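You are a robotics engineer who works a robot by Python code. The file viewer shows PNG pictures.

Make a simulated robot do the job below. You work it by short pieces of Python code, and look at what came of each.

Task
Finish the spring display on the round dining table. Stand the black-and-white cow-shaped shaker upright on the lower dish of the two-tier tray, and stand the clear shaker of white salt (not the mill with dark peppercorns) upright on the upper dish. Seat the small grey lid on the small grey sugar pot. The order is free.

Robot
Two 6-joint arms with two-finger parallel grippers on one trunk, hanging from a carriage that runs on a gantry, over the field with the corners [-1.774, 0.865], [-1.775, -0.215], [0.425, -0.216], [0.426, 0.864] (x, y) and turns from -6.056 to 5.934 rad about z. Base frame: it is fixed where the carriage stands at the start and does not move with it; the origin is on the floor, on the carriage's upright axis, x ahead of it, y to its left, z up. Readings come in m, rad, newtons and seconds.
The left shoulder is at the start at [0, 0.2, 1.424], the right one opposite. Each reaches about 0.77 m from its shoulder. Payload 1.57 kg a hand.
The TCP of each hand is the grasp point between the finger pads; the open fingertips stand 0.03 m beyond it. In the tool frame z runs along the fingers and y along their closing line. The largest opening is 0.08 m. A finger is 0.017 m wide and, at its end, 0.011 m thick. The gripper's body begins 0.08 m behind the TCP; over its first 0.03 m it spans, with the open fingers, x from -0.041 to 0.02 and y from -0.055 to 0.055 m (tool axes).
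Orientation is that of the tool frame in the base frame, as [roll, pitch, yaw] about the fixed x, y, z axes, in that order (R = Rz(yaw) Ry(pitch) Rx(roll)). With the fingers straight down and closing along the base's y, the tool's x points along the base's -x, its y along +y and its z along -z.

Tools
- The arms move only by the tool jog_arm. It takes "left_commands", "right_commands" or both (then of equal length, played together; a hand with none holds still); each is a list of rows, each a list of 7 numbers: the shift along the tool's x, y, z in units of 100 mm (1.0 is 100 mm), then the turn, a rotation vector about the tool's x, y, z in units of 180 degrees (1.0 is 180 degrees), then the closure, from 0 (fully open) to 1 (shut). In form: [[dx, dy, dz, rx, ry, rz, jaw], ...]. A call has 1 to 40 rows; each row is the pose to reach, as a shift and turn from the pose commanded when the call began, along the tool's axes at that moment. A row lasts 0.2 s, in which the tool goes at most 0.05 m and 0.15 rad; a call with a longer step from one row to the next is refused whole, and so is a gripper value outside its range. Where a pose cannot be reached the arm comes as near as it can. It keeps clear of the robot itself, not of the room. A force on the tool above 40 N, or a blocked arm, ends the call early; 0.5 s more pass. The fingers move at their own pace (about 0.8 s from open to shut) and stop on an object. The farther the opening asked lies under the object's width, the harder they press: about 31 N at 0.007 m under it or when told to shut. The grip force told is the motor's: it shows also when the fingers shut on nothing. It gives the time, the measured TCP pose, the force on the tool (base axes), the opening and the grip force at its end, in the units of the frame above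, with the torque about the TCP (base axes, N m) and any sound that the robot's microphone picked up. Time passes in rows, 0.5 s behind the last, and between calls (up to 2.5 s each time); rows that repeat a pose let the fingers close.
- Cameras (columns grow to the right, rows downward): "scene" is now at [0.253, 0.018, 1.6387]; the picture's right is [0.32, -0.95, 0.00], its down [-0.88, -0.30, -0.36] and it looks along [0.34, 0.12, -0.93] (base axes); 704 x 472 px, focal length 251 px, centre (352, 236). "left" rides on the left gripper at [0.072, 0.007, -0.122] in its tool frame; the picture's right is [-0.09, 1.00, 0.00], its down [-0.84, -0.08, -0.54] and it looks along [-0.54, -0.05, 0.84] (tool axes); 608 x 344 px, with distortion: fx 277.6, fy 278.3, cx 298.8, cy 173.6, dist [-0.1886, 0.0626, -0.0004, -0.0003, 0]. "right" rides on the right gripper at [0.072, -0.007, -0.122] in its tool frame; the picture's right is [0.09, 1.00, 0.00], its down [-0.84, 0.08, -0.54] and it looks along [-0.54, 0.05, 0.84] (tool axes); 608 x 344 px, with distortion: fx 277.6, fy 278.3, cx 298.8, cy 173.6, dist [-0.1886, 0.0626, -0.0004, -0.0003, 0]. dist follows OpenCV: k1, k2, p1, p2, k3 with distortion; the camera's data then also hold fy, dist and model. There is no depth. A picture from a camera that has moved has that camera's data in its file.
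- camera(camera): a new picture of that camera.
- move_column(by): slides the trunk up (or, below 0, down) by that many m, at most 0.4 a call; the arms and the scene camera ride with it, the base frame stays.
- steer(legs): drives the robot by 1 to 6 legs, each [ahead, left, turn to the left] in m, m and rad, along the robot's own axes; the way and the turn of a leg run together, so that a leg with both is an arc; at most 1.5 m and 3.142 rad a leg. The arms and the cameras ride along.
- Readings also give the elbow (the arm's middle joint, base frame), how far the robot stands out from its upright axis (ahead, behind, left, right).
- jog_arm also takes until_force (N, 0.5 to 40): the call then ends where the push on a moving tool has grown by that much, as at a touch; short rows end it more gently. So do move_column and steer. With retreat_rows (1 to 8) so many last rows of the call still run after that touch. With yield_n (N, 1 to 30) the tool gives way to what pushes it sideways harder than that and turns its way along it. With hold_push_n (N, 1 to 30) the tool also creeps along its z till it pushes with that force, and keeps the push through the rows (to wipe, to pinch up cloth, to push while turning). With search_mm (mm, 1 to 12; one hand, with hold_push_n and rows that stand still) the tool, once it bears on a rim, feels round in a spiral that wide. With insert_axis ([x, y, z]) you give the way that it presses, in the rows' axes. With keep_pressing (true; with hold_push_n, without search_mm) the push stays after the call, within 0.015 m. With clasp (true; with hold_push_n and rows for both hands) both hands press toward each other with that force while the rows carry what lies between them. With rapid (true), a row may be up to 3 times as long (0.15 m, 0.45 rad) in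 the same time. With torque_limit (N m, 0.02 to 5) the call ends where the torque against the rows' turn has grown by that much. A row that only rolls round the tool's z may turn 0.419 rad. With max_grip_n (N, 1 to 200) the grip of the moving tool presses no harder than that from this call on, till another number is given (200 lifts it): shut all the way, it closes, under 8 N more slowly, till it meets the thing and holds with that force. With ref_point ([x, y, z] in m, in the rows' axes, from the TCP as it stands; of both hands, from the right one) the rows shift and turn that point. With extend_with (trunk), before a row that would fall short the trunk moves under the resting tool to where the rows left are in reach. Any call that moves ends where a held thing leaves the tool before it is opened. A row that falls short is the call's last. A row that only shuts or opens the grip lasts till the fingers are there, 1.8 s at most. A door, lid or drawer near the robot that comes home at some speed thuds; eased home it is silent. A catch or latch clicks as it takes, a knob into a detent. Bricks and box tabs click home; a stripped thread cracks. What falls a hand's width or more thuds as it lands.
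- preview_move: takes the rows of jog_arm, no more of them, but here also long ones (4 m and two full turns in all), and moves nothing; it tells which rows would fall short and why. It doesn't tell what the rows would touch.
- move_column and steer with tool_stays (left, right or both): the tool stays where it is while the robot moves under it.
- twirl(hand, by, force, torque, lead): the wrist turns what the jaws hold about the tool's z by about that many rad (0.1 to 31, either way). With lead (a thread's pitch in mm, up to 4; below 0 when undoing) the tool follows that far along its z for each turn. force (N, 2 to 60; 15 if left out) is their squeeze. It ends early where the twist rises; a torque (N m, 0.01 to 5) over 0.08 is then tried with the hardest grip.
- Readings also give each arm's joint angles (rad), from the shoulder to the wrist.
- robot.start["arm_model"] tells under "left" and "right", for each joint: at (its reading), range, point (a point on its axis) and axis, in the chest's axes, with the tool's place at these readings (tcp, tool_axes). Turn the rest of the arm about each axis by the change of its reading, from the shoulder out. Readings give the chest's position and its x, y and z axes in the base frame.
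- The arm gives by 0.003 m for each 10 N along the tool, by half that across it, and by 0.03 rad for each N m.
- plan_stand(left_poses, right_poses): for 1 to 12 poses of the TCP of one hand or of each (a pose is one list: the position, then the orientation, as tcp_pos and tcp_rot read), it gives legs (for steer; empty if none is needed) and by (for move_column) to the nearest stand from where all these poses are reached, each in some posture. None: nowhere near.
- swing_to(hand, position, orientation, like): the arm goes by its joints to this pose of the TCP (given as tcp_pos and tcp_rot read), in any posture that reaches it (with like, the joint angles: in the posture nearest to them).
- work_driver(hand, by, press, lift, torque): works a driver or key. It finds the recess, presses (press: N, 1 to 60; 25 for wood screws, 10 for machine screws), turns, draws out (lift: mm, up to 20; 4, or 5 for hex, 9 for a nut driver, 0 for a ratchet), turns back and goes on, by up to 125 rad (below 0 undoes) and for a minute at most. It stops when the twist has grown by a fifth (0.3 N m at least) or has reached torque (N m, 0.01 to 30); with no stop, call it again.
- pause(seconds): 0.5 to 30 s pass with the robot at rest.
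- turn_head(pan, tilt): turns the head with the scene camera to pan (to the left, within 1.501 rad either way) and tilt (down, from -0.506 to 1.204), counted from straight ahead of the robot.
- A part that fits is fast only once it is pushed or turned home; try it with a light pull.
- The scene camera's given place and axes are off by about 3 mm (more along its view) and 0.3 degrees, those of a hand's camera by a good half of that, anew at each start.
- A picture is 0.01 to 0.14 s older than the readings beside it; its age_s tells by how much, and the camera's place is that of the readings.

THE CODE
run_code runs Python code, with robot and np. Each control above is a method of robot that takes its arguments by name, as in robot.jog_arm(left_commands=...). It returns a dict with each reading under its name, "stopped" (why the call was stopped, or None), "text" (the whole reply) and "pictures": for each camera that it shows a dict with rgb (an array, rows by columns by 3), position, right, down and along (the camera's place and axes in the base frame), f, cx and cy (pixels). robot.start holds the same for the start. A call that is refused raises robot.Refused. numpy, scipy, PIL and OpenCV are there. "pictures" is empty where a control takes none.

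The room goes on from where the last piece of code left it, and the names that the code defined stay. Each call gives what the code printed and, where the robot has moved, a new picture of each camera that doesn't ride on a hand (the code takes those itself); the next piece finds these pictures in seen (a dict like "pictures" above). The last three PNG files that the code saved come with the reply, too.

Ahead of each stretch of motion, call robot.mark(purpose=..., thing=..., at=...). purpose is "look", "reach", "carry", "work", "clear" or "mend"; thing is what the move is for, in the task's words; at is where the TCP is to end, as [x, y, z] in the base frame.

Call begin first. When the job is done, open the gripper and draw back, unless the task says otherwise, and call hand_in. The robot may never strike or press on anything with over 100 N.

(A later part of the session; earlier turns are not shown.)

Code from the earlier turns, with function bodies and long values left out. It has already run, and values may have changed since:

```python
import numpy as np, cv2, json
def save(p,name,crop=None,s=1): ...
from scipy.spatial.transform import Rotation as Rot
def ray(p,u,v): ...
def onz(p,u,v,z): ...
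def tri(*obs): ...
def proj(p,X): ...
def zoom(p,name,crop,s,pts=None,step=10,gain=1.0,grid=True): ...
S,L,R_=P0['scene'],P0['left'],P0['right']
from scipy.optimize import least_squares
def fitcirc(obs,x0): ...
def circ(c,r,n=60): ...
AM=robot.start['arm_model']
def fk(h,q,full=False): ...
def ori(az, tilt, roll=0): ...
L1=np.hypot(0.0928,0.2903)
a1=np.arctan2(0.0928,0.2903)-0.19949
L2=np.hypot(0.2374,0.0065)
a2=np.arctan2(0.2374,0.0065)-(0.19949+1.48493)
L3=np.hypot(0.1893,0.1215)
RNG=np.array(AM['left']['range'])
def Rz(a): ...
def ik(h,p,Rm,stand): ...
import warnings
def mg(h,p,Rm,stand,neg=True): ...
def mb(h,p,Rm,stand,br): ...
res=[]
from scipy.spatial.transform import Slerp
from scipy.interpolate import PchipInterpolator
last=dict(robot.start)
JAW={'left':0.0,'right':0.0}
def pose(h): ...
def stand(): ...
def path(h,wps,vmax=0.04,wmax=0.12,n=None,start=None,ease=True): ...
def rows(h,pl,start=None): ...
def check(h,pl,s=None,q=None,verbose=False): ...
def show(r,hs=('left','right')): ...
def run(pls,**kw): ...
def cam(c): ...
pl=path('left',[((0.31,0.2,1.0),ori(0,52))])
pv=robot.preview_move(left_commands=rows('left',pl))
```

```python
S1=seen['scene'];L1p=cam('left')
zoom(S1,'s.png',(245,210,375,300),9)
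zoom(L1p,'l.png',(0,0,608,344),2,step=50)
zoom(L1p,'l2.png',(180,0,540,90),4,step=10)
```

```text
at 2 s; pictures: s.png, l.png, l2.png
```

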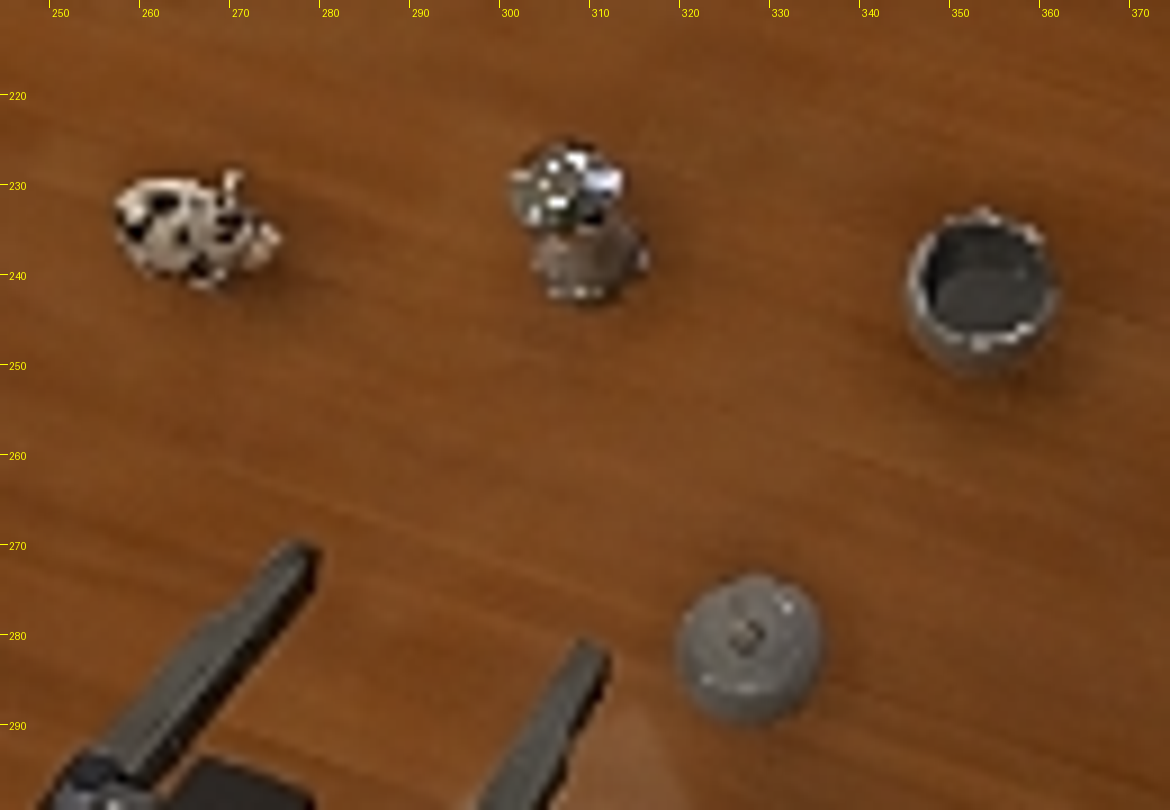

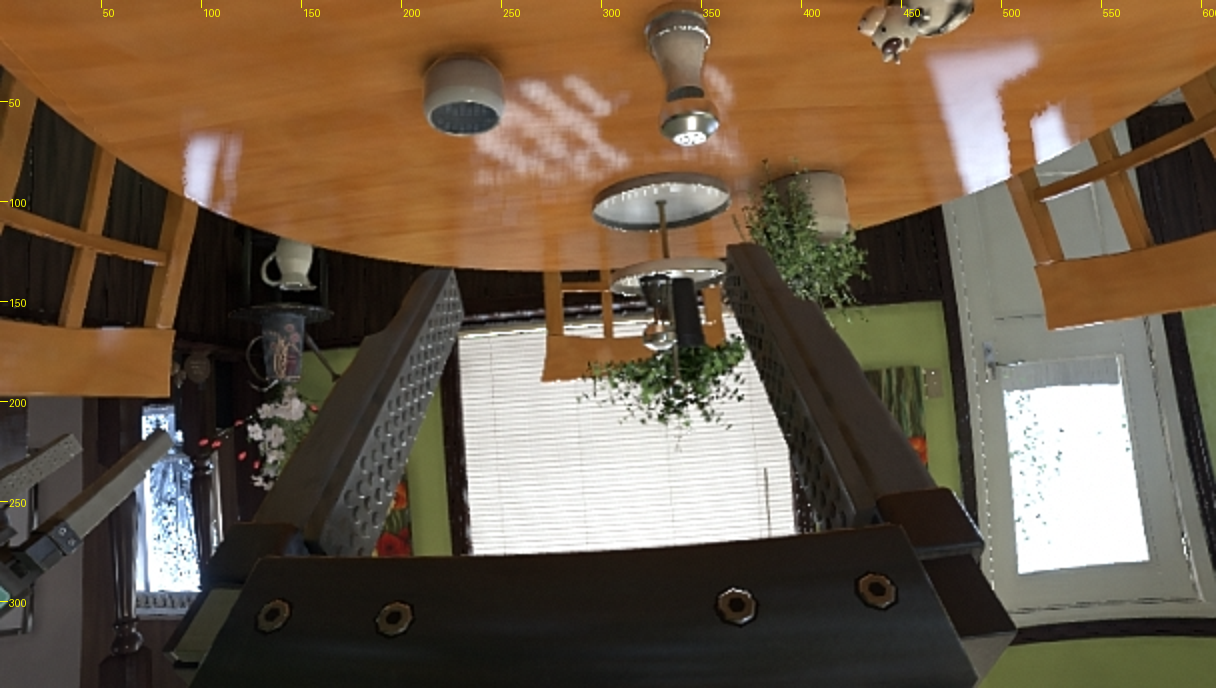

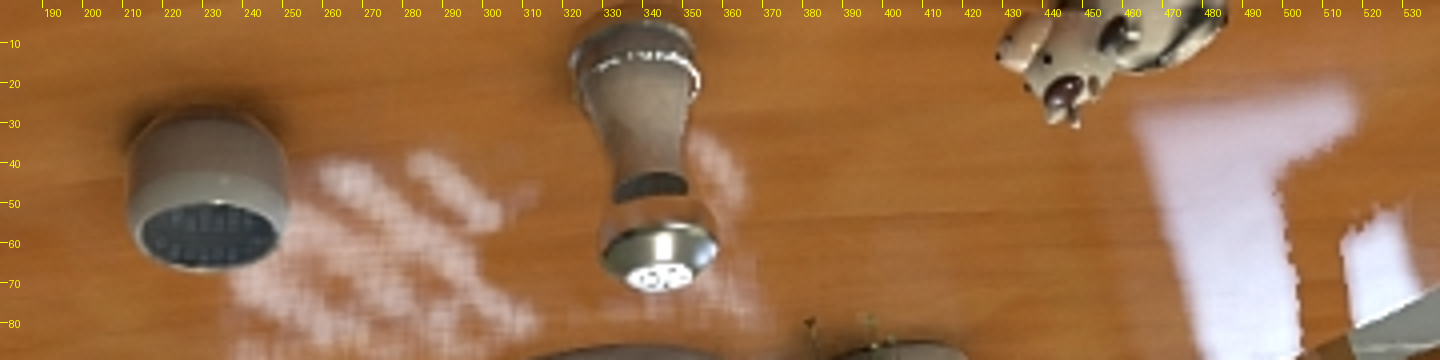

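```python
print('salt top',tri((S1,307,229.7),(L1p,343.8,68.3)))
print('salt base',onz(S1,309.8,237.5,0.755),onz(L1p,338,4,0.75))
print('pot rim',tri((S1,353.7,240.3),(L1p,231.5,57.7)))
print('cow nose',tri((S1,275.3,236),(L1p,428.5,12)))
print('cow head',tri((S1,269.8,234.5),(L1p,445,24)))
print('lid knob',onz(S1,327.3,280,0.78))
ST=(0.36,0.42,-0.6,1.4218)
for cz in (1.4218,1.47):
  for t in (15,25,35):
    s=ST[:3]+(cz,)
    print(cz,t,[round(mb('right',p,ori(-32,t),s,-1),2) for p in ((0.385,0.152,0.79),(0.385,0.152,0.86),np.array((0.385,0.152,0.79))-0.08*ori(-32,t)[:,2],(0.55,0.11,0.87),(0.55,0.11,0.83))])
print(robot.plan_stand(right_poses=[[0.385,0.152,0.79,*Rot.from_matrix(ori(-32,20)).as_euler('xyz')],[0.55,0.11,0.87,*Rot.from_matrix(ori(-32,20)).as_euler('xyz')]])['text'])
```

```text
salt top (array([0.5142, 0.2638, 0.854 ]), [0.0037, 0.0037])
salt base [0.5215 0.277  0.755 ] [0.5172 0.2644 0.75  ]
pot rim (array([0.5438, 0.1067, 0.8057]), [0.0049, 0.0049])
cow nose (array([0.4738, 0.3764, 0.8019]), [0.0056, 0.0056])
cow head (array([0.467 , 0.3892, 0.8237]), [0.004, 0.004])
lid knob [0.3883 0.1535 0.78  ]
1.4218 15 [np.float64(0.05), np.float64(-0.23), np.float64(-0.22), np.float64(-0.35), np.float64(-0.17)]
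1.4218 25 [np.float64(0.33), np.float64(0.06), np.float64(0.1), np.float64(-0.14), np.float64(0.04)]
1.4218 35 [np.float64(0.57), np.float64(0.33), np.float64(-0.04), np.float64(0.12), np.float64(0.29)]
1.47 15 [np.float64(0.27), np.float64(-0.04), np.float64(-0.04), np.float64(-0.14), np.float64(0.08)]
1.47 25 [np.float64(0.54), np.float64(0.24), np.float64(0.27), np.float64(0.08), np.float64(0.28)]
1.47 35 [np.float64(0.67), np.float64(0.5), np.float64(0.07), np.float64(0.33), np.float64(0.53)]
legs: [[0.15, 0.15, 0.0]]
by: -0.2
at 2 s; pictures: scene
```

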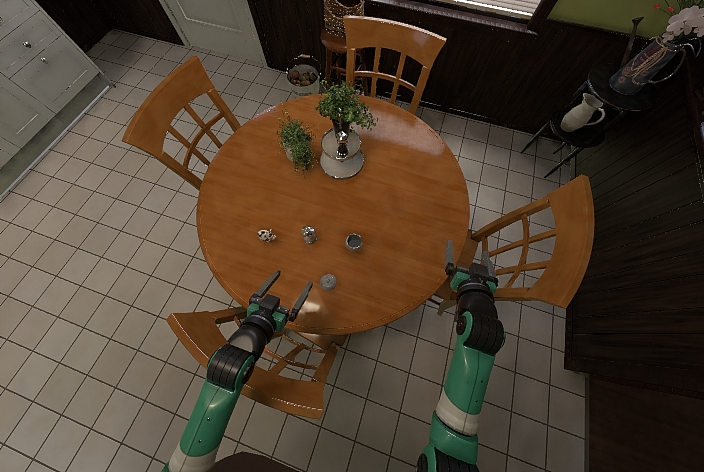

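```python
def leg_to(x,y,hd):
    x0,y0,h0=last['robot x, y, heading']; th=hd-h0
    D=Rz(-h0-th/2)@np.array([x-x0,y-y0,0]); k=(th/2)/np.sin(th/2) if abs(th)>1e-6 else 1
    return [float(D[0]*k),float(D[1]*k),float(th)]
lg=leg_to(0.37,0.41,-0.6);print(lg)
robot.mark(purpose='reach',thing='small grey lid (drive to the table)',at=[0.686,-0.049,1.04])
r=robot.steer(legs=[lg]);last.update(r);show(r)
```

```text
[0.2362058003790095, 0.512147687819353, -0.603]
t 5.5 stopped: None
left tcp_pos=[0.7431, 0.4041, 0.9998] tcp_rot=[3.137, 0.91, 2.529] ft_force=[-0.3, 0.7, -0.1] moment=[-0.01, -0.02, -0.02] opening=0.08 grasp_force=0.0 joint angles=[0.002, -0.461, 0.0, 2.173, -0.002, -0.801, -0.002]
right tcp_pos=[0.6848, -0.0447, 1.0409] tcp_rot=[-3.141, 1.0, 2.533] ft_force=[0.1, -0.4, -0.2] moment=[0.0, 0.0, 0.0] opening=0.0798 grasp_force=0.1 joint angles=[0.0, 0.206, 0.0, 1.63, 0.0, -0.836, 0.0]
chest [0.3746, 0.4149, 1.4235] [0.3779, 0.4184, -0.607]
at 5 s; pictures: scene
```

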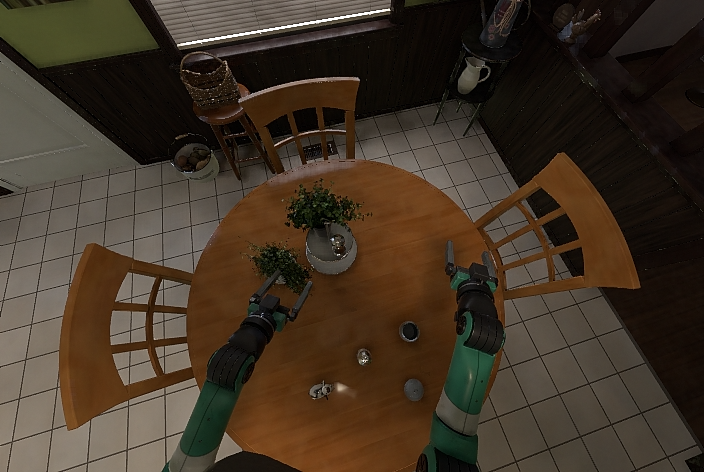

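```python
S2=seen['scene'];L2p=cam('left');R2p=cam('right')
print({k:v for k,v in S2.items() if k!='rgb'})
zoom(S2,'s.png',(300,312,435,412),9,gain=1.7)
zoom(L2p,'l.png',(0,0,608,344),2,step=50)
zoom(S2,'s2.png',(280,175,380,285),10,gain=1.8)
```

```text
{'position': array([0.5918, 0.2862, 1.6387]), 'right': array([-0.2774, -0.9608,  0.    ]), 'down': array([-0.8955,  0.2585, -0.3623]), 'along': array([ 0.3481, -0.1005, -0.9321]), 'f': 251.1, 'cx': 352.0, 'cy': 236.0, 'age_s': 0.028}
at 5 s; pictures: s.png, l.png, s2.png
```

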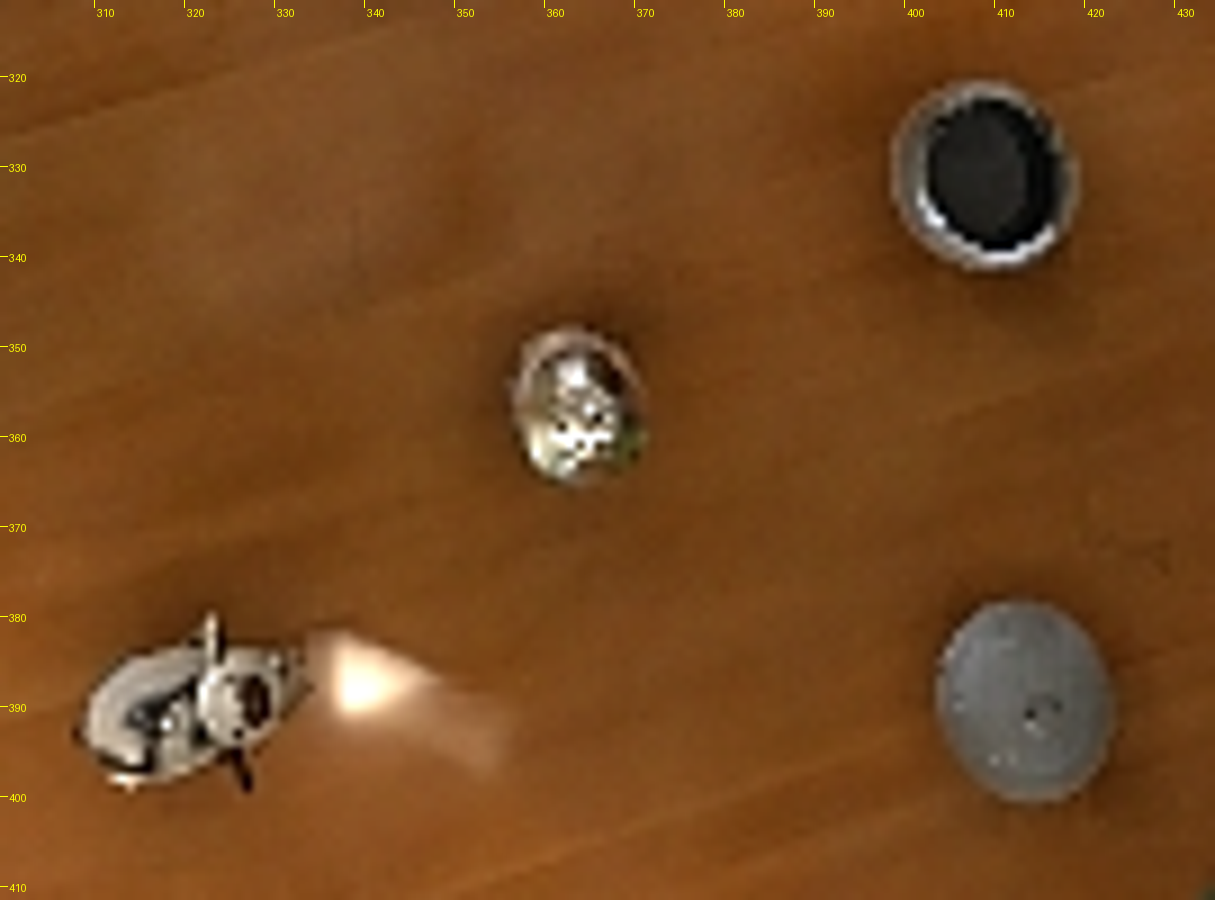

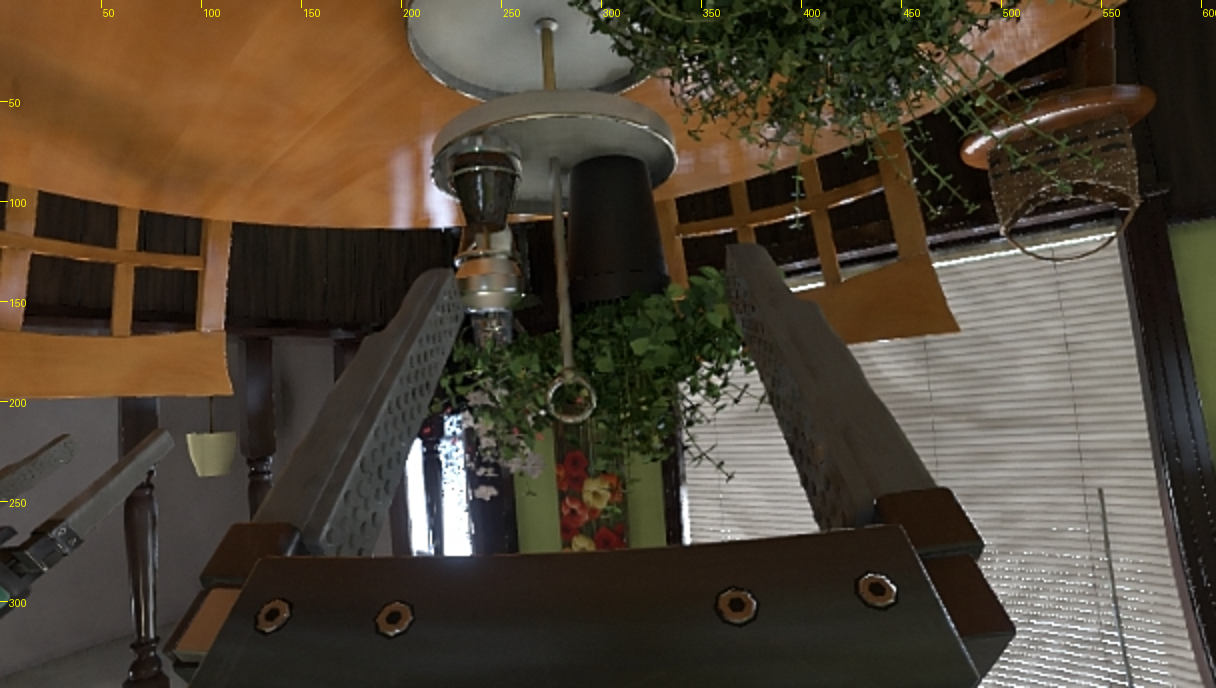

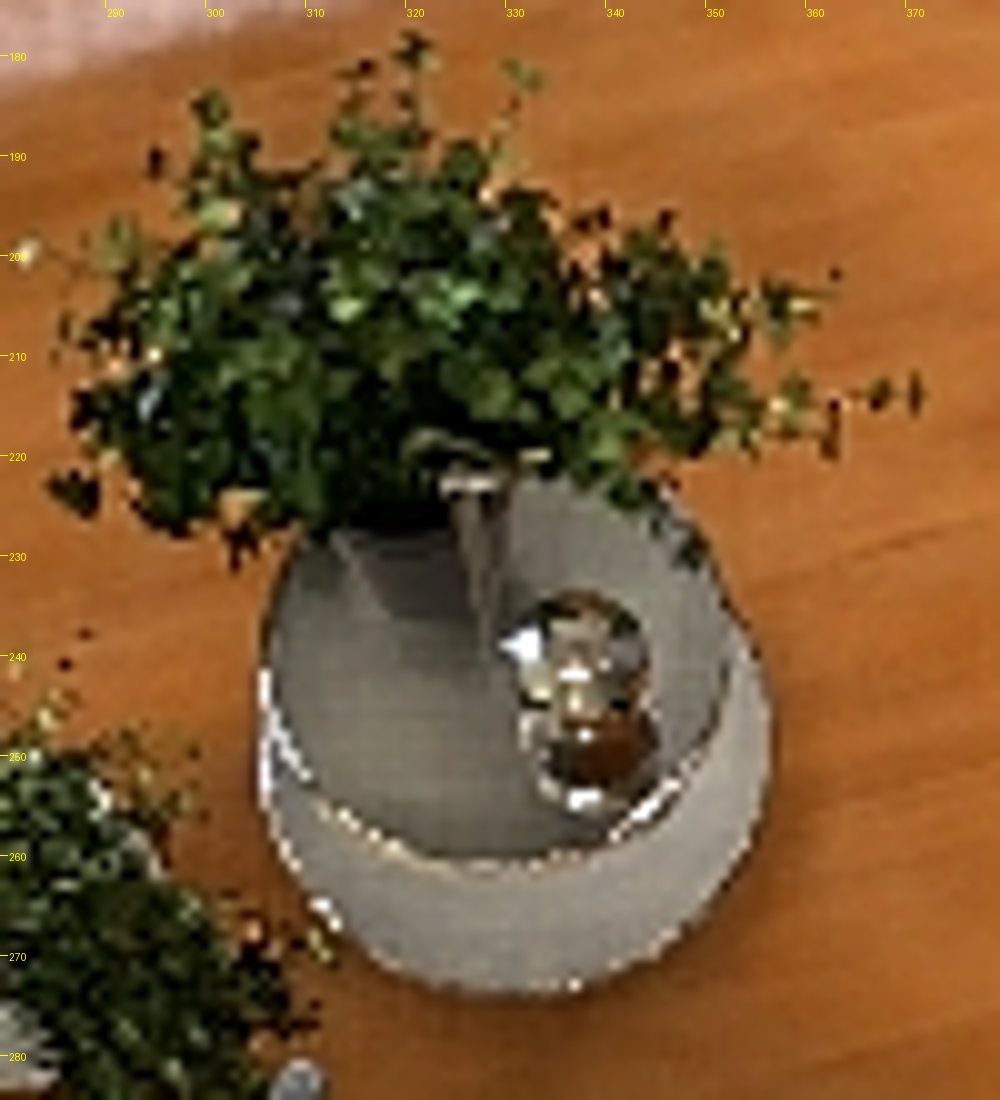

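```python
print('knob',tri((S1,327.3,280),(S2,415.2,390.8)),'lid',tri((S1,328,281.5),(S2,413.4,389.3)),'pot',tri((S1,353.7,240.3),(S2,409.8,330.8)),'salt',tri((S1,307,229.7),(S2,363.8,358)))
pl=path('right',[((0.47,0.08,0.94),ori(-33,46)),((0.368,0.163,0.86),ori(-32,32))])
ms,q=check('right',pl);print(ms,q)
pv=robot.preview_move(right_commands=rows('right',pl));print(pv['text'])
if min(ms)>0.0 and 'every row' in pv['text']:
    robot.mark(purpose='reach',thing='small grey lid',at=[0.368,0.163,0.86])
    run({'right':pl})
    R3=cam('right');zoom(R3,'r.png',(0,0,608,344),2,step=50,gain=1.4)
```

```text
knob (array([0.3885, 0.1519, 0.784 ]), [0.0013, 0.0013]) lid (array([0.388 , 0.1517, 0.7596]), [0.0011, 0.0011]) pot (array([0.5489, 0.1111, 0.7996]), [0.001, 0.001]) salt (array([0.5195, 0.272 , 0.8397]), [0.0003, 0.0003])
[0.12, 0.1, 0.08, 0.07, 0.07, 0.09, 0.12, 0.17, 0.21, 0.21, 0.21, 0.21, 0.2, 0.16, 0.15] [ 0.72   -0.7285  0.      1.8887  0.5322 -0.8124 -1.0715]
every row is in reach
t 9.2 stopped: None
right tcp_pos=[0.3705, 0.164, 0.8604] tcp_rot=[3.138, 0.562, 2.58] ft_force=[-0.7, 0.8, -0.3] moment=[0.0, 0.0, 0.0] opening=0.0798 grasp_force=0.1 joint angles=[0.649, -0.728, 0.0, 1.894, 0.504, -0.787, -0.988]
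chest [0.3751, 0.4151, 1.4235] [0.3782, 0.4186, -0.607]
>> right joints allow a turn about the tool's z of: [4.014, -2.094]
at 9 s; pictures: scene, r.png
```

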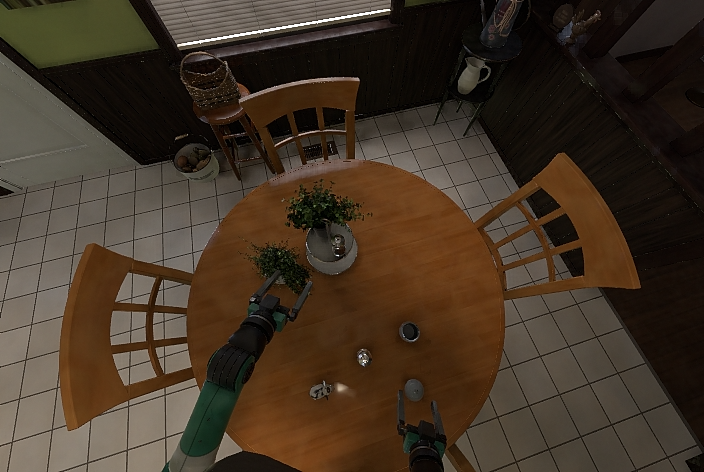

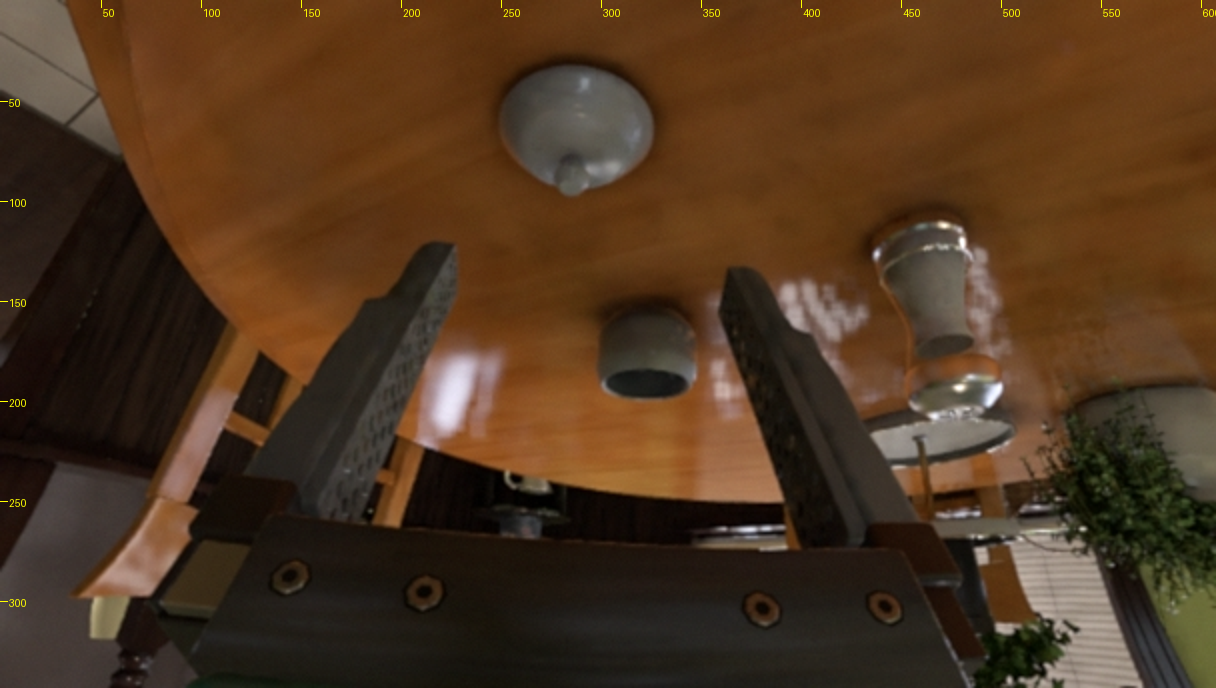

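```python
S3=seen['scene'];PR3=pose('right')
zoom(R3,'a.png',(235,20,345,110),9,gain=1.7)
zoom(R3,'b.png',(285,95,515,235),5,gain=1.7)
zoom(S3,'c.png',(385,370,455,440),12,gain=2.2)
```

```text
at 9 s; pictures: a.png, b.png, c.png
```

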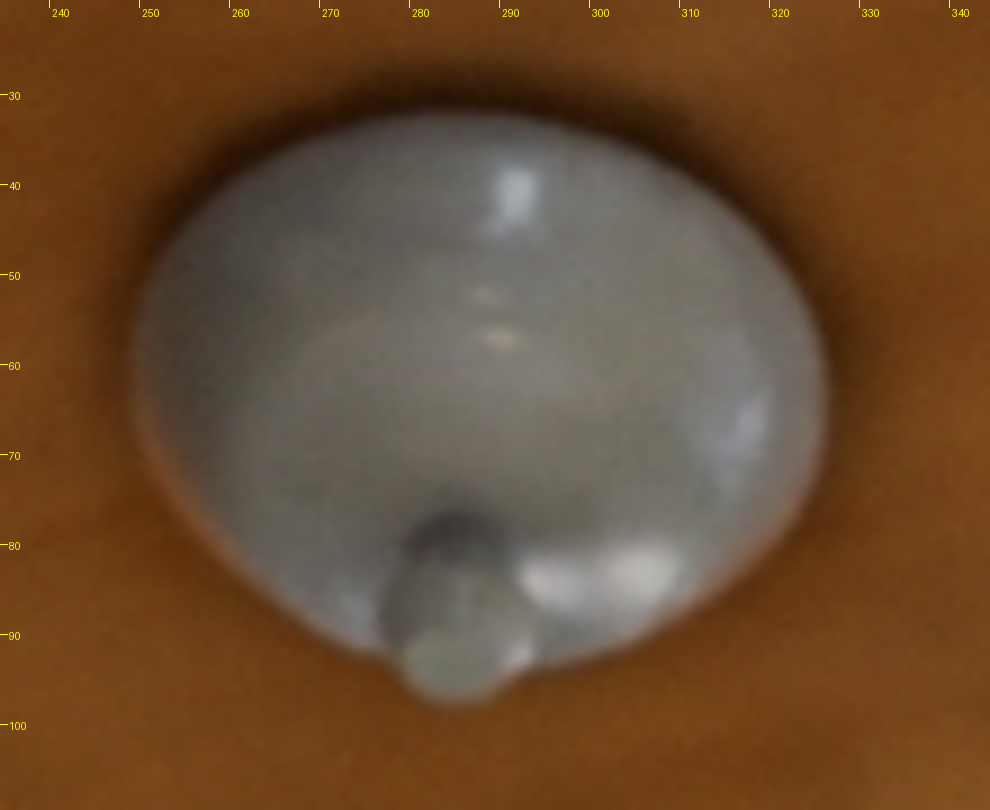

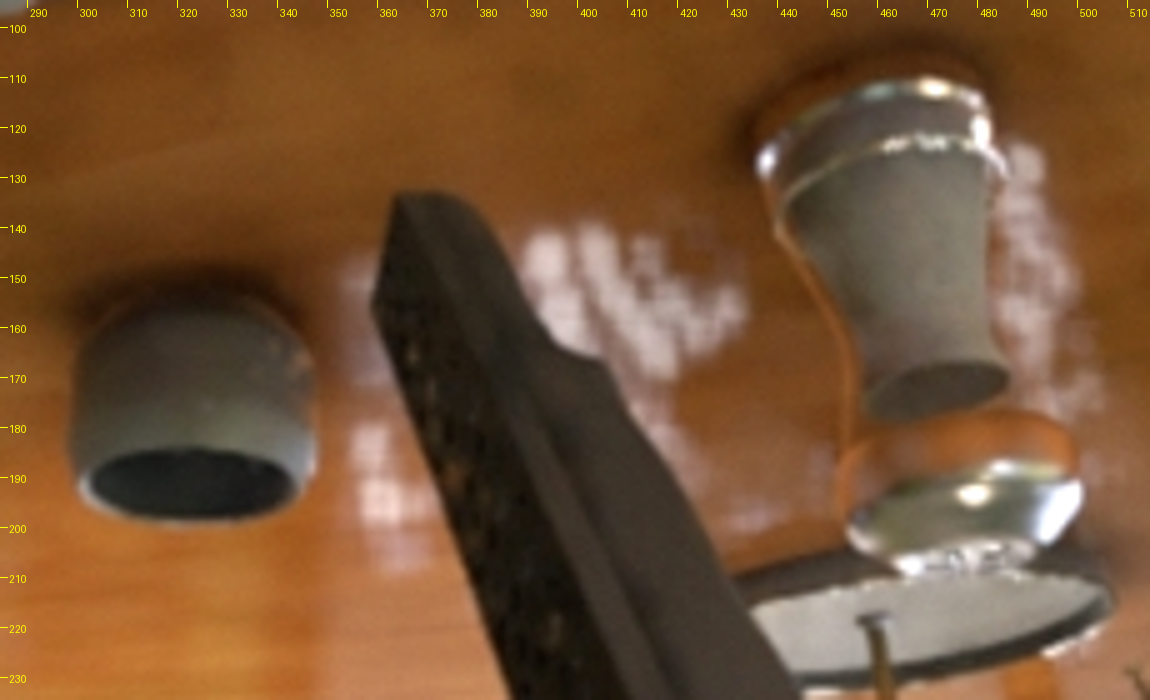

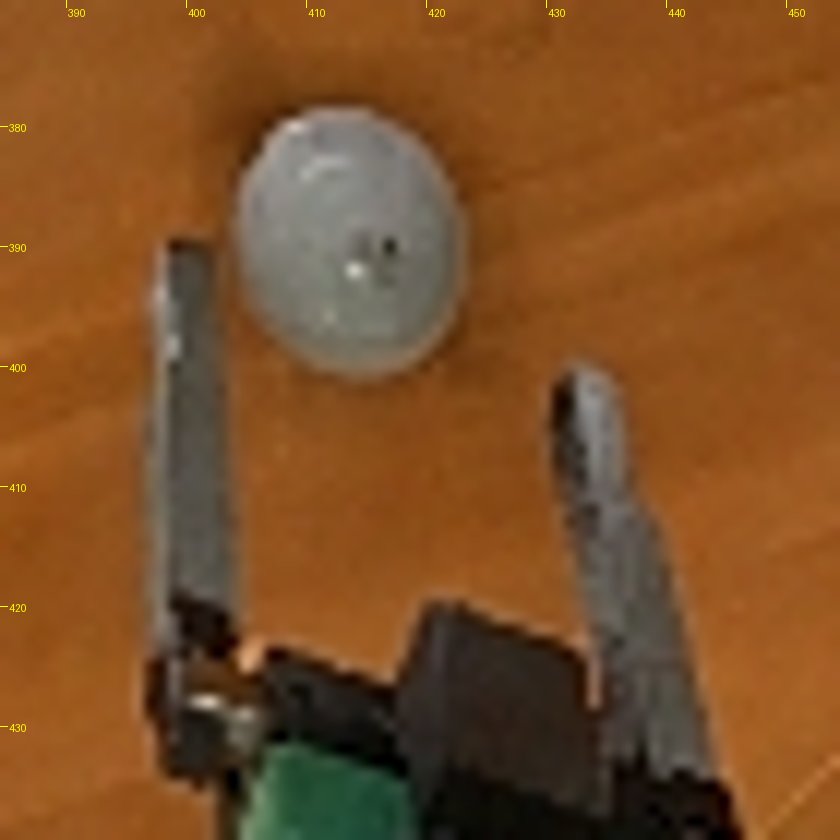

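```python
for p in (S,S1,S2,S3): p['cam']='scene'
for p in (L,L1p,L2p): p['cam']='left'
for p in (R_,R2p,R3): p['cam']='right'
def tp(P_,v): return P_[0]+P_[1]@np.array(v)
for y in (.04,-.04):
  for x in (.0075,-.0075): print(x,y,proj(R3,tp(PR3,(x,y,.03))),proj(S3,tp(PR3,(x,y,.03))),proj(L2p,tp(pose('left'),(x,y,.03))),proj(S3,tp(pose('left'),(x,y,.03))))
PL2=pose('left')
tips=[(x,y,.03) for y in (.04,-.04) for x in (.0075,-.0075)]
zoom(R3,'a.png',(195,105,395,175),6,gain=2,pts=proj(R3,[tp(PR3,v) for v in tips]))
zoom(L2p,'b.png',(195,0,395,220),5,gain=1.6,pts=proj(L2p,[tp(PL2,v) for v in tips]))
zoom(S3,'c.png',(245,260,325,330),12,gain=2.2,pts=proj(S3,[tp(PL2,v) for v in tips]))
```

```text
0.0075 0.04 [[364.9106 132.6215]] [[403.779 395.235]] [[366.0897 121.8655]] [[282.1445 276.0489]]
-0.0075 0.04 [[359.9481 154.2766]] [[405.2798 390.7555]] [[365.3894 144.6018]] [[282.439  271.8151]]
0.0075 -0.04 [[231.8567 121.2332]] [[432.4637 404.5501]] [[232.0335 133.0673]] [[310.0173 285.6508]]
-0.0075 -0.04 [[232.511  143.8419]] [[434.1085 400.0611]] [[237.0557 154.8345]] [[310.6522 281.4746]]
at 9 s; pictures: a.png, b.png, c.png
```

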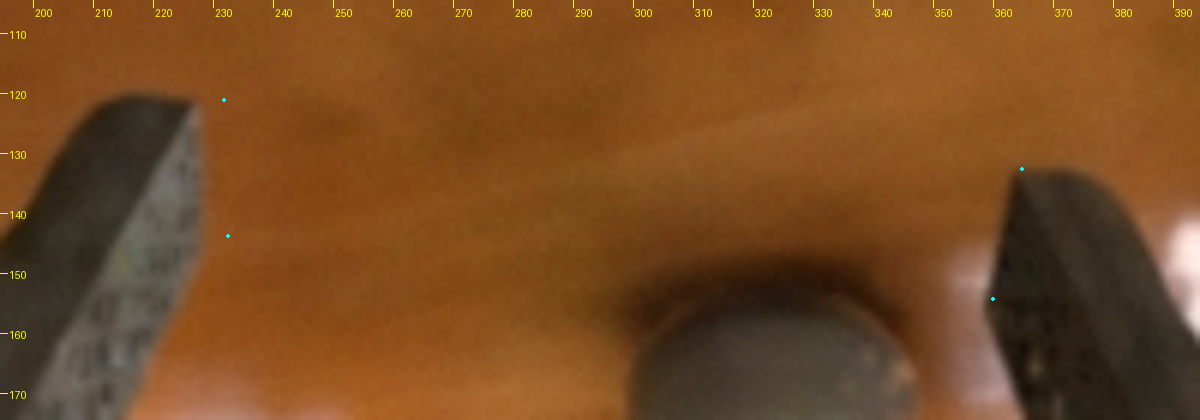

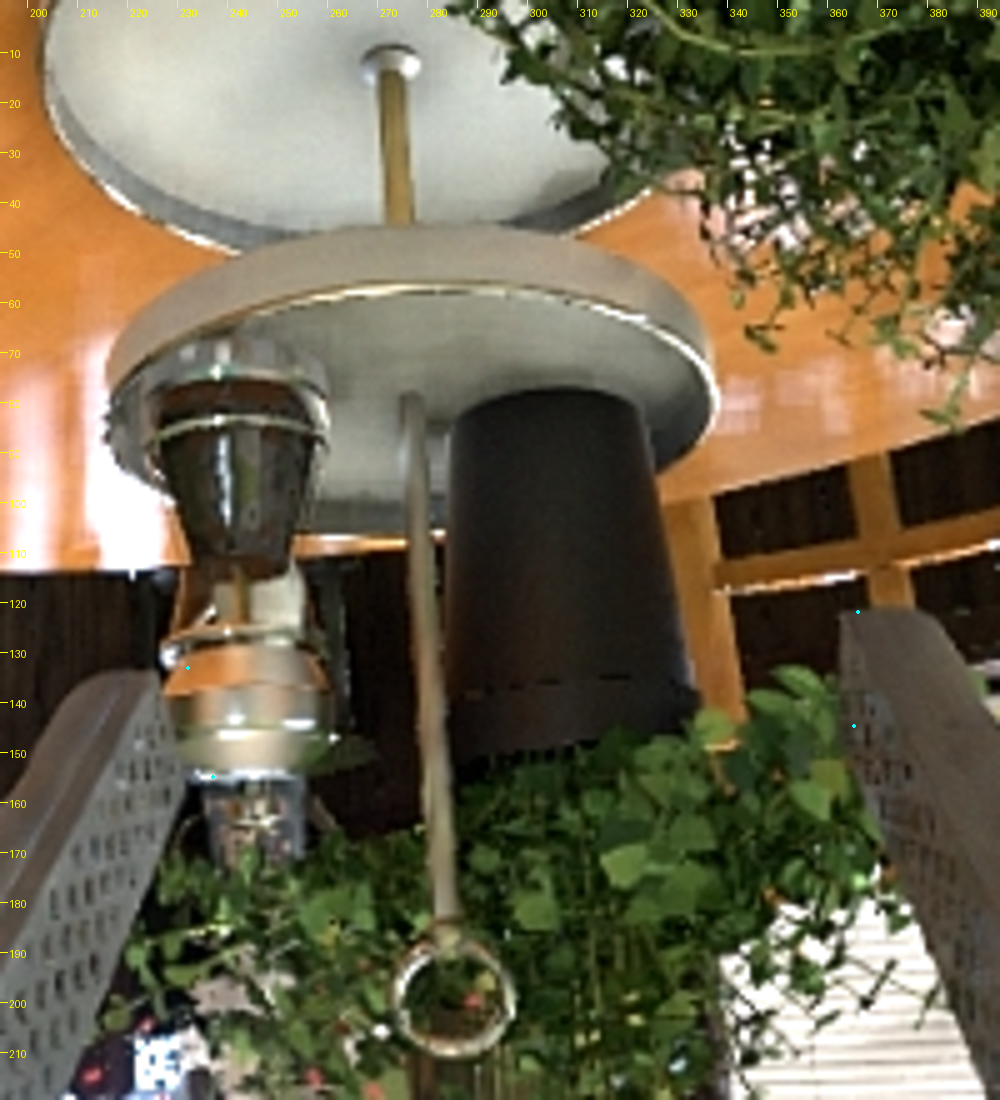

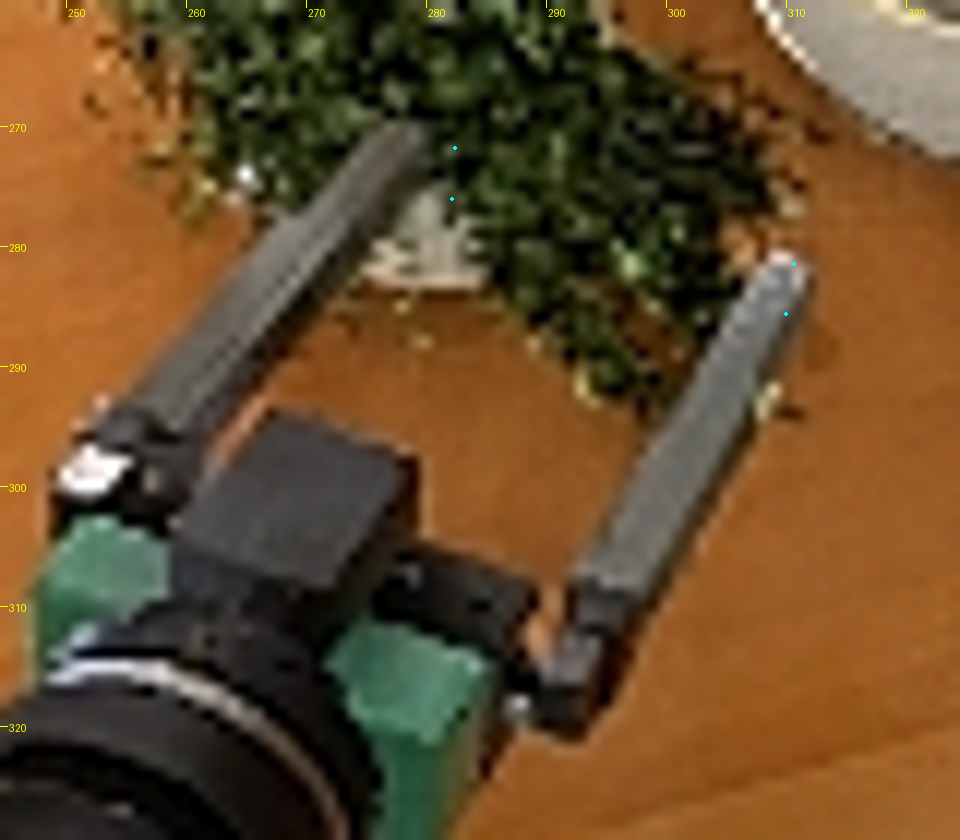

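```python
CAL={c:np.zeros(6) for c in('scene','left','right')}
def cor(p,cal=None):
    c=(cal or CAL)[p['cam']];A=np.array([p['right'],p['down'],p['along']]).T
    A2=A@Rot.from_rotvec(c[3:]).as_matrix();q=dict(p)
    q['position']=p['position']+A@c[:3];q['right'],q['down'],q['along']=A2.T;return q
def cam(c):
    p=robot.camera(camera=c)['pictures'][c];p['cam']=c;return p
PTS={'post':[(L,335.7,40),(R_,513.5,60),(L2p,272.7,12),(R3,459.5,218.3),(L1p,329.7,100)],
'mill':[(S,341.3,132.5),(L,337,149),(R_,518.5,153),(L2p,245,165),(S2,337.2,240)],
'ring':[(L2p,285.3,198.5),(S2,326,220.3),(S,338.5,110.5)],
'knob':[(S1,327.3,280),(S2,415.5,391),(R3,285.2,88.5)],
'pot':[(S1,353.9,240.3),(S2,409.8,330.8),(R3,323,191.3),(L1p,231.7,57.8)],
'salt':[(S1,307,229.5),(S2,363.8,358),(L1p,343.8,68.3),(R3,477.3,206.3)],
'chair':[(S,446,39),(L,261.5,165.5),(R_,343,157),(S2,360.5,77.5),(L2p,479.5,165),(L1p,270.5,190)],
'tipLa':[(S3,279.7,270.7)],}
del PTS['tipLa']
TIP=[(R3,PR3,(1,1),(363.5,133)),(R3,PR3,(-1,1),(358.7,155.5)),(R3,PR3,(1,-1),(227.3,121.5)),(R3,PR3,(-1,-1),(228.5,145)),
(L2p,PL2,(1,1),(362.7,122.3)),(L2p,PL2,(-1,1),(362.3,146)),(L2p,PL2,(1,-1),(226,134)),(L2p,PL2,(-1,-1),(231.3,156.5)),
(S3,PL2,(-1,1),(279.8,270.5)),(S3,PL2,(-1,-1),(308.3,280.2)),(S3,PR3,(-1,1),(402.3,389.7)),(S3,PR3,(-1,-1),(432.2,399.3))]
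def BA():
    names=list(PTS);x0=np.r_[np.zeros(18),.008,.0405,.03,np.concatenate([tri(*PTS[n])[0] for n in names])]
    def f(x):
        cal={c:x[6*i:6*i+6] for i,c in enumerate(CAL)};r=[]
        for i,c in enumerate(CAL):
            k=1 if c=='scene' else .6
            r+=list(cal[c]/(k*np.array([.003,.003,.005,.0052,.0052,.0052])))
        r+=[(x[18]-.008)/.001,(x[19]-.04)/.001,(x[20]-.03)/.001]
        for p,P_,(a,b),uv in TIP: r+=list((proj(cor(p,cal),tp(P_,(a*x[18],b*x[19],x[20])))[0]-uv)/0.8)
        for i,n in enumerate(names):
            for p,u,v in PTS[n]: r+=list((proj(cor(p,cal),x[21+3*i:24+3*i])[0]-(u,v))/(0.5 if p['cam']=='scene' else 0.9))
        return np.array(r)
    s=least_squares(f,x0,x_scale=0.003,loss='soft_l1')
    for i,c in enumerate(CAL): CAL[c]=s.x[6*i:6*i+6];print(c,CAL[c])
    print('tip',s.x[18:21],'rms',np.sqrt(np.mean(s.fun**2)))
    for i,n in enumerate(names): print(n,s.x[21+3*i:24+3*i],[np.round(proj(cor(p),s.x[21+3*i:24+3*i])[0]-(u,v),1).tolist() for p,u,v in PTS[n]])
BA()
print('lid edge',fitcirc([(cor(R3),[(249,60),(253,47),(263,38),(275,33),(287,32),(300,34),(313,41),(322,51),(326.3,63)]),(cor(S3),[(404,388),(413,378.3),(423.2,391),(414.5,400.8),(406.5,381),(421,398)])],[.388,.15,.756,.03]))
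print('pot inner',fitcirc([(cor(R3),[(302.3,192),(323,184.2),(343.7,191),(323,198.3),(310,186),(336,186.5)]),(cor(L1p),[(214.3,57.5),(231.5,50),(249,57),(231,65.7)]),(cor(S2),[(402.3,330),(409.5,322.3),(417.3,331.5),(410.5,339.3)])],[.548,.107,.80,.025]))
print('low',fitcirc([(cor(S),[(336,177),(329,174),(351,175),(363,158),(319.7,160),(355,173)]),(cor(L),[(345,20.5),(320,23.5),(287.5,48),(299,61),(320,64.5),(371,55),(386,37),(370,23.5)]),(cor(R_),[(469,68),(500,79),(540,44),(510,47),(572,53),(540,73)]),(cor(L2p),[(203.5,12),(205.5,22),(219,40),(235,47.5),(315,43.5)]),(cor(S2),[(337,273),(311.5,265),(306,252),(356.5,248)])],[0.89,0.27,0.775,0.093]))
print('up',fitcirc([(cor(S),[(340,158),(331,156),(321,143),(324,133),(360,141),(329,129)]),(cor(L),[(300.5,99),(315,106.5),(350,83.5),(370,84.5),(383,91),(365,102.5),(320,88)]),(cor(R_),[(476,111),(500,102),(530,100),(557,106),(545,112)]),(cor(L2p),[(275,57.3),(250,61.5),(310,60),(332,70.5),(338,80),(330,92),(268,106.5),(216,85),(222,96)]),(cor(S2),[(306,243),(314,256),(329,261.5),(345,255)])],[0.89,0.27,0.875,0.077]))
```

```text
scene [ 0.0017  0.0003 -0.0002 -0.0019  0.0046 -0.0051]
left [ 0.0028 -0.0005 -0.0008  0.0002 -0.0004  0.001 ]
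right [ 0.0016 -0.0003 -0.001   0.      0.0007  0.0028]
tip [0.0079 0.0411 0.0299] rms 15.795268561052152
post [0.8854 0.2729 0.7641] [[-0.1, -0.1], [0.4, 0.4], [0.2, -0.0], [-0.8, -0.3], [0.0, 0.2]]
mill [0.8422 0.2522 0.974 ] [[-0.0, -0.5], [-0.1, -0.7], [1.4, 0.9], [-0.9, -0.5], [0.0, -1.9]]
ring [0.8854 0.2731 1.0162] [[-0.0, 0.3], [-1.0, -0.0], [0.8, 0.5]]
knob [0.3859 0.1442 0.7888] [[0.2, 0.3], [-0.0, 0.0], [0.2, 0.1]]
pot [0.5467 0.1043 0.8018] [[-0.0, 0.3], [-0.0, -0.1], [-0.1, -0.1], [0.2, 0.3]]
salt [0.5165 0.2635 0.8511] [[-0.2, -0.4], [0.9, -0.0], [-0.1, -0.1], [0.3, -0.1]]
chair [1.4518 0.0118 0.9677] [[0.2, -0.1], [0.3, -0.4], [-1.7, -0.3], [-2.7, 0.2], [-144.5, 16.2], [0.4, -0.2]]
lid edge (array([0.386 , 0.1439, 0.7637, 0.0293]), array([ 0. , -0.1, -0.3,  0.2,  0.2,  0.4, -0.2, -0.5,  0.3, -0. ,  0.1,
       -0.2,  0.1,  0.2,  0.3]))
pot inner (array([0.5463, 0.1044, 0.803 , 0.0248]), array([ 0. , -0.3,  0.2, -0.8, -0.6, -0.8,  0.9,  0.1,  0.8, -0.6, -0.4,
        0.1, -0.6, -0.1]))
low (array([0.8862, 0.2728, 0.7752, 0.0923]), array([ 0.5,  0.1, -0.4, -0.8,  0. , -0.3, -0.7, -0. , -0. ,  0.8,  0.5,
        1.1,  0.5, -0.7, -0.4, -1.1,  0.9,  1. , -0.2, -1.3,  0.1, -0.3,
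        0.5, -0.2,  0.1,  0.6,  0.1, -0.2, -0.3]))
up (array([0.8855, 0.2727, 0.8756, 0.0759]), array([ 0.2,  0.2,  0. ,  0.4, -0.8,  0.3, -0.2,  0.6, -0.1, -0.3,  0. ,
        0.9, -0.1, -0.1,  0.3,  0.7, -0.1, -1.8,  0.1, -0.2, -0. , -0.6,
        0.5,  0.1, -0.5,  0.2,  0.1, -0. , -0.2,  0.4,  0.1]))
at 9 s; pictures: none, as the robot has not moved
```

```python
PTS['chair']=[o for o in PTS['chair'] if o[0] is not L2p];BA()
def onaxis(p,u,v,c,r=0):
    # height where the pixel's ray meets the vertical cylinder of radius r round c (r=0: nearest point to the axis); also its side offset
    o,d=ray(cor(p),u,v);n=np.linalg.norm(d[:2]);e=d[:2]/n;w=np.array(c[:2])-o[:2];s=w@e;lat=e[0]*w[1]-e[1]*w[0]
    if r: s-=np.sign(r)*np.sqrt(max(r*r-lat*lat,0))
    return round(o[2]+d[2]/n*s,4),round(lat,4)
K=tri(*[(cor(p),u,v) for p,u,v in PTS['knob']])[0];print(K)
print('knob sides',onaxis(R3,276.7,88,K),onaxis(R3,294,89,K),'neck base',onaxis(R3,285.5,76,K,.005),'top far',onaxis(R3,285,97.5,K,-.004))
print('table at salt',onaxis(R3,460,107,(.5165,.2635),.022),onaxis(L1p,338,4,(.5165,.2635),.022),'at pot',onaxis(R3,323,153,(.5465,.1043),.026))
RL=ori(-32,30);G=K-RL@np.array([0.002,0,0.0255]);pre=G-0.035*RL[:,2];print(G,pre)
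pl=path('right',[(pre,RL,0.7)],n=6);print(check('right',pl))
robot.mark(purpose='reach',thing='small grey lid',at=G.tolist())
run({'right':pl});R4=cam('right');PR4=pose('right')
o=last['right_opening']/2+.001
zoom(R4,'a.png',(200,30,400,220),5,gain=1.7,pts=proj(cor(R4),[tp(PR4,(x,y,.03)) for x in(.008,-.008) for y in(o,-o)]+[K]))
S4=cam('scene');zoom(S4,'c.png',(385,360,455,430),12,gain=2.2,pts=proj(cor(S4),[tp(PR4,(x,y,.03)) for x in(.008,-.008) for y in(o,-o)]+[K]))
```

```text
scene [ 0.0017 -0.0002  0.0003 -0.0027  0.0047 -0.0048]
left [ 0.0029 -0.0006 -0.0009 -0.0005 -0.0004  0.0004]
right [ 0.0016 -0.0004 -0.001  -0.001   0.0007  0.0029]
tip [0.0079 0.0411 0.0299] rms 0.7991037602771598
post [0.8853 0.2728 0.7645] [[-0.0, -0.1], [0.5, 0.3], [0.2, 0.1], [-0.9, -0.4], [0.1, 0.2]]
mill [0.8421 0.2521 0.9742] [[-0.1, -0.7], [-0.1, -0.7], [1.3, 0.8], [-0.9, -0.5], [0.0, -1.9]]
ring [0.8853 0.2732 1.0163] [[-0.1, 0.3], [-1.1, -0.0], [0.7, 0.4]]
knob [0.3858 0.1442 0.7889] [[0.2, 0.3], [-0.0, 0.0], [0.2, 0.1]]
pot [0.5465 0.1043 0.8021] [[-0.0, 0.2], [0.0, -0.1], [-0.1, -0.1], [0.3, 0.2]]
salt [0.5164 0.2634 0.8512] [[-0.2, -0.5], [0.9, -0.0], [-0.1, -0.1], [0.2, -0.1]]
chair [1.4433 0.011  0.9713] [[0.3, -0.0], [-0.3, 0.3], [-1.5, 0.3], [-1.9, 0.5], [0.0, 0.3]]
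[0.386  0.1445 0.7893]
knob sides (np.float64(0.7894), np.float64(0.0065)) (np.float64(0.7887), np.float64(-0.0058)) neck base (np.float64(0.7814), np.float64(0.0011)) top far (np.float64(0.7938), np.float64(0.0001))
table at salt (np.float64(0.762), np.float64(-0.0061)) (np.float64(0.7668), np.float64(-0.0037)) at pot (np.float64(0.7642), np.float64(0.0002))
[0.3767 0.1503 0.8123] [0.3618 0.1596 0.8427]
([0.17, 0.15, 0.14, 0.13, 0.12, 0.12], array([ 0.8028, -0.686 ,  0.    ,  1.8162,  0.5294, -0.8401, -1.1518]))
t 11.0 stopped: None
right tcp_pos=[0.3612, 0.1589, 0.8427] tcp_rot=[3.14, 0.523, 2.583] ft_force=[-0.2, -0.6, -0.1] moment=[-0.03, 0.01, 0.0] opening=0.0237 grasp_force=0.3 joint angles=[0.81, -0.679, 0.0, 1.813, 0.527, -0.85, -1.154]
chest [0.375, 0.4151, 1.4235] [0.3782, 0.4186, -0.607]
>> right joints allow a turn about the tool's z of: [4.189, -1.92]
at 11 s; pictures: scene, a.png, c.png
```

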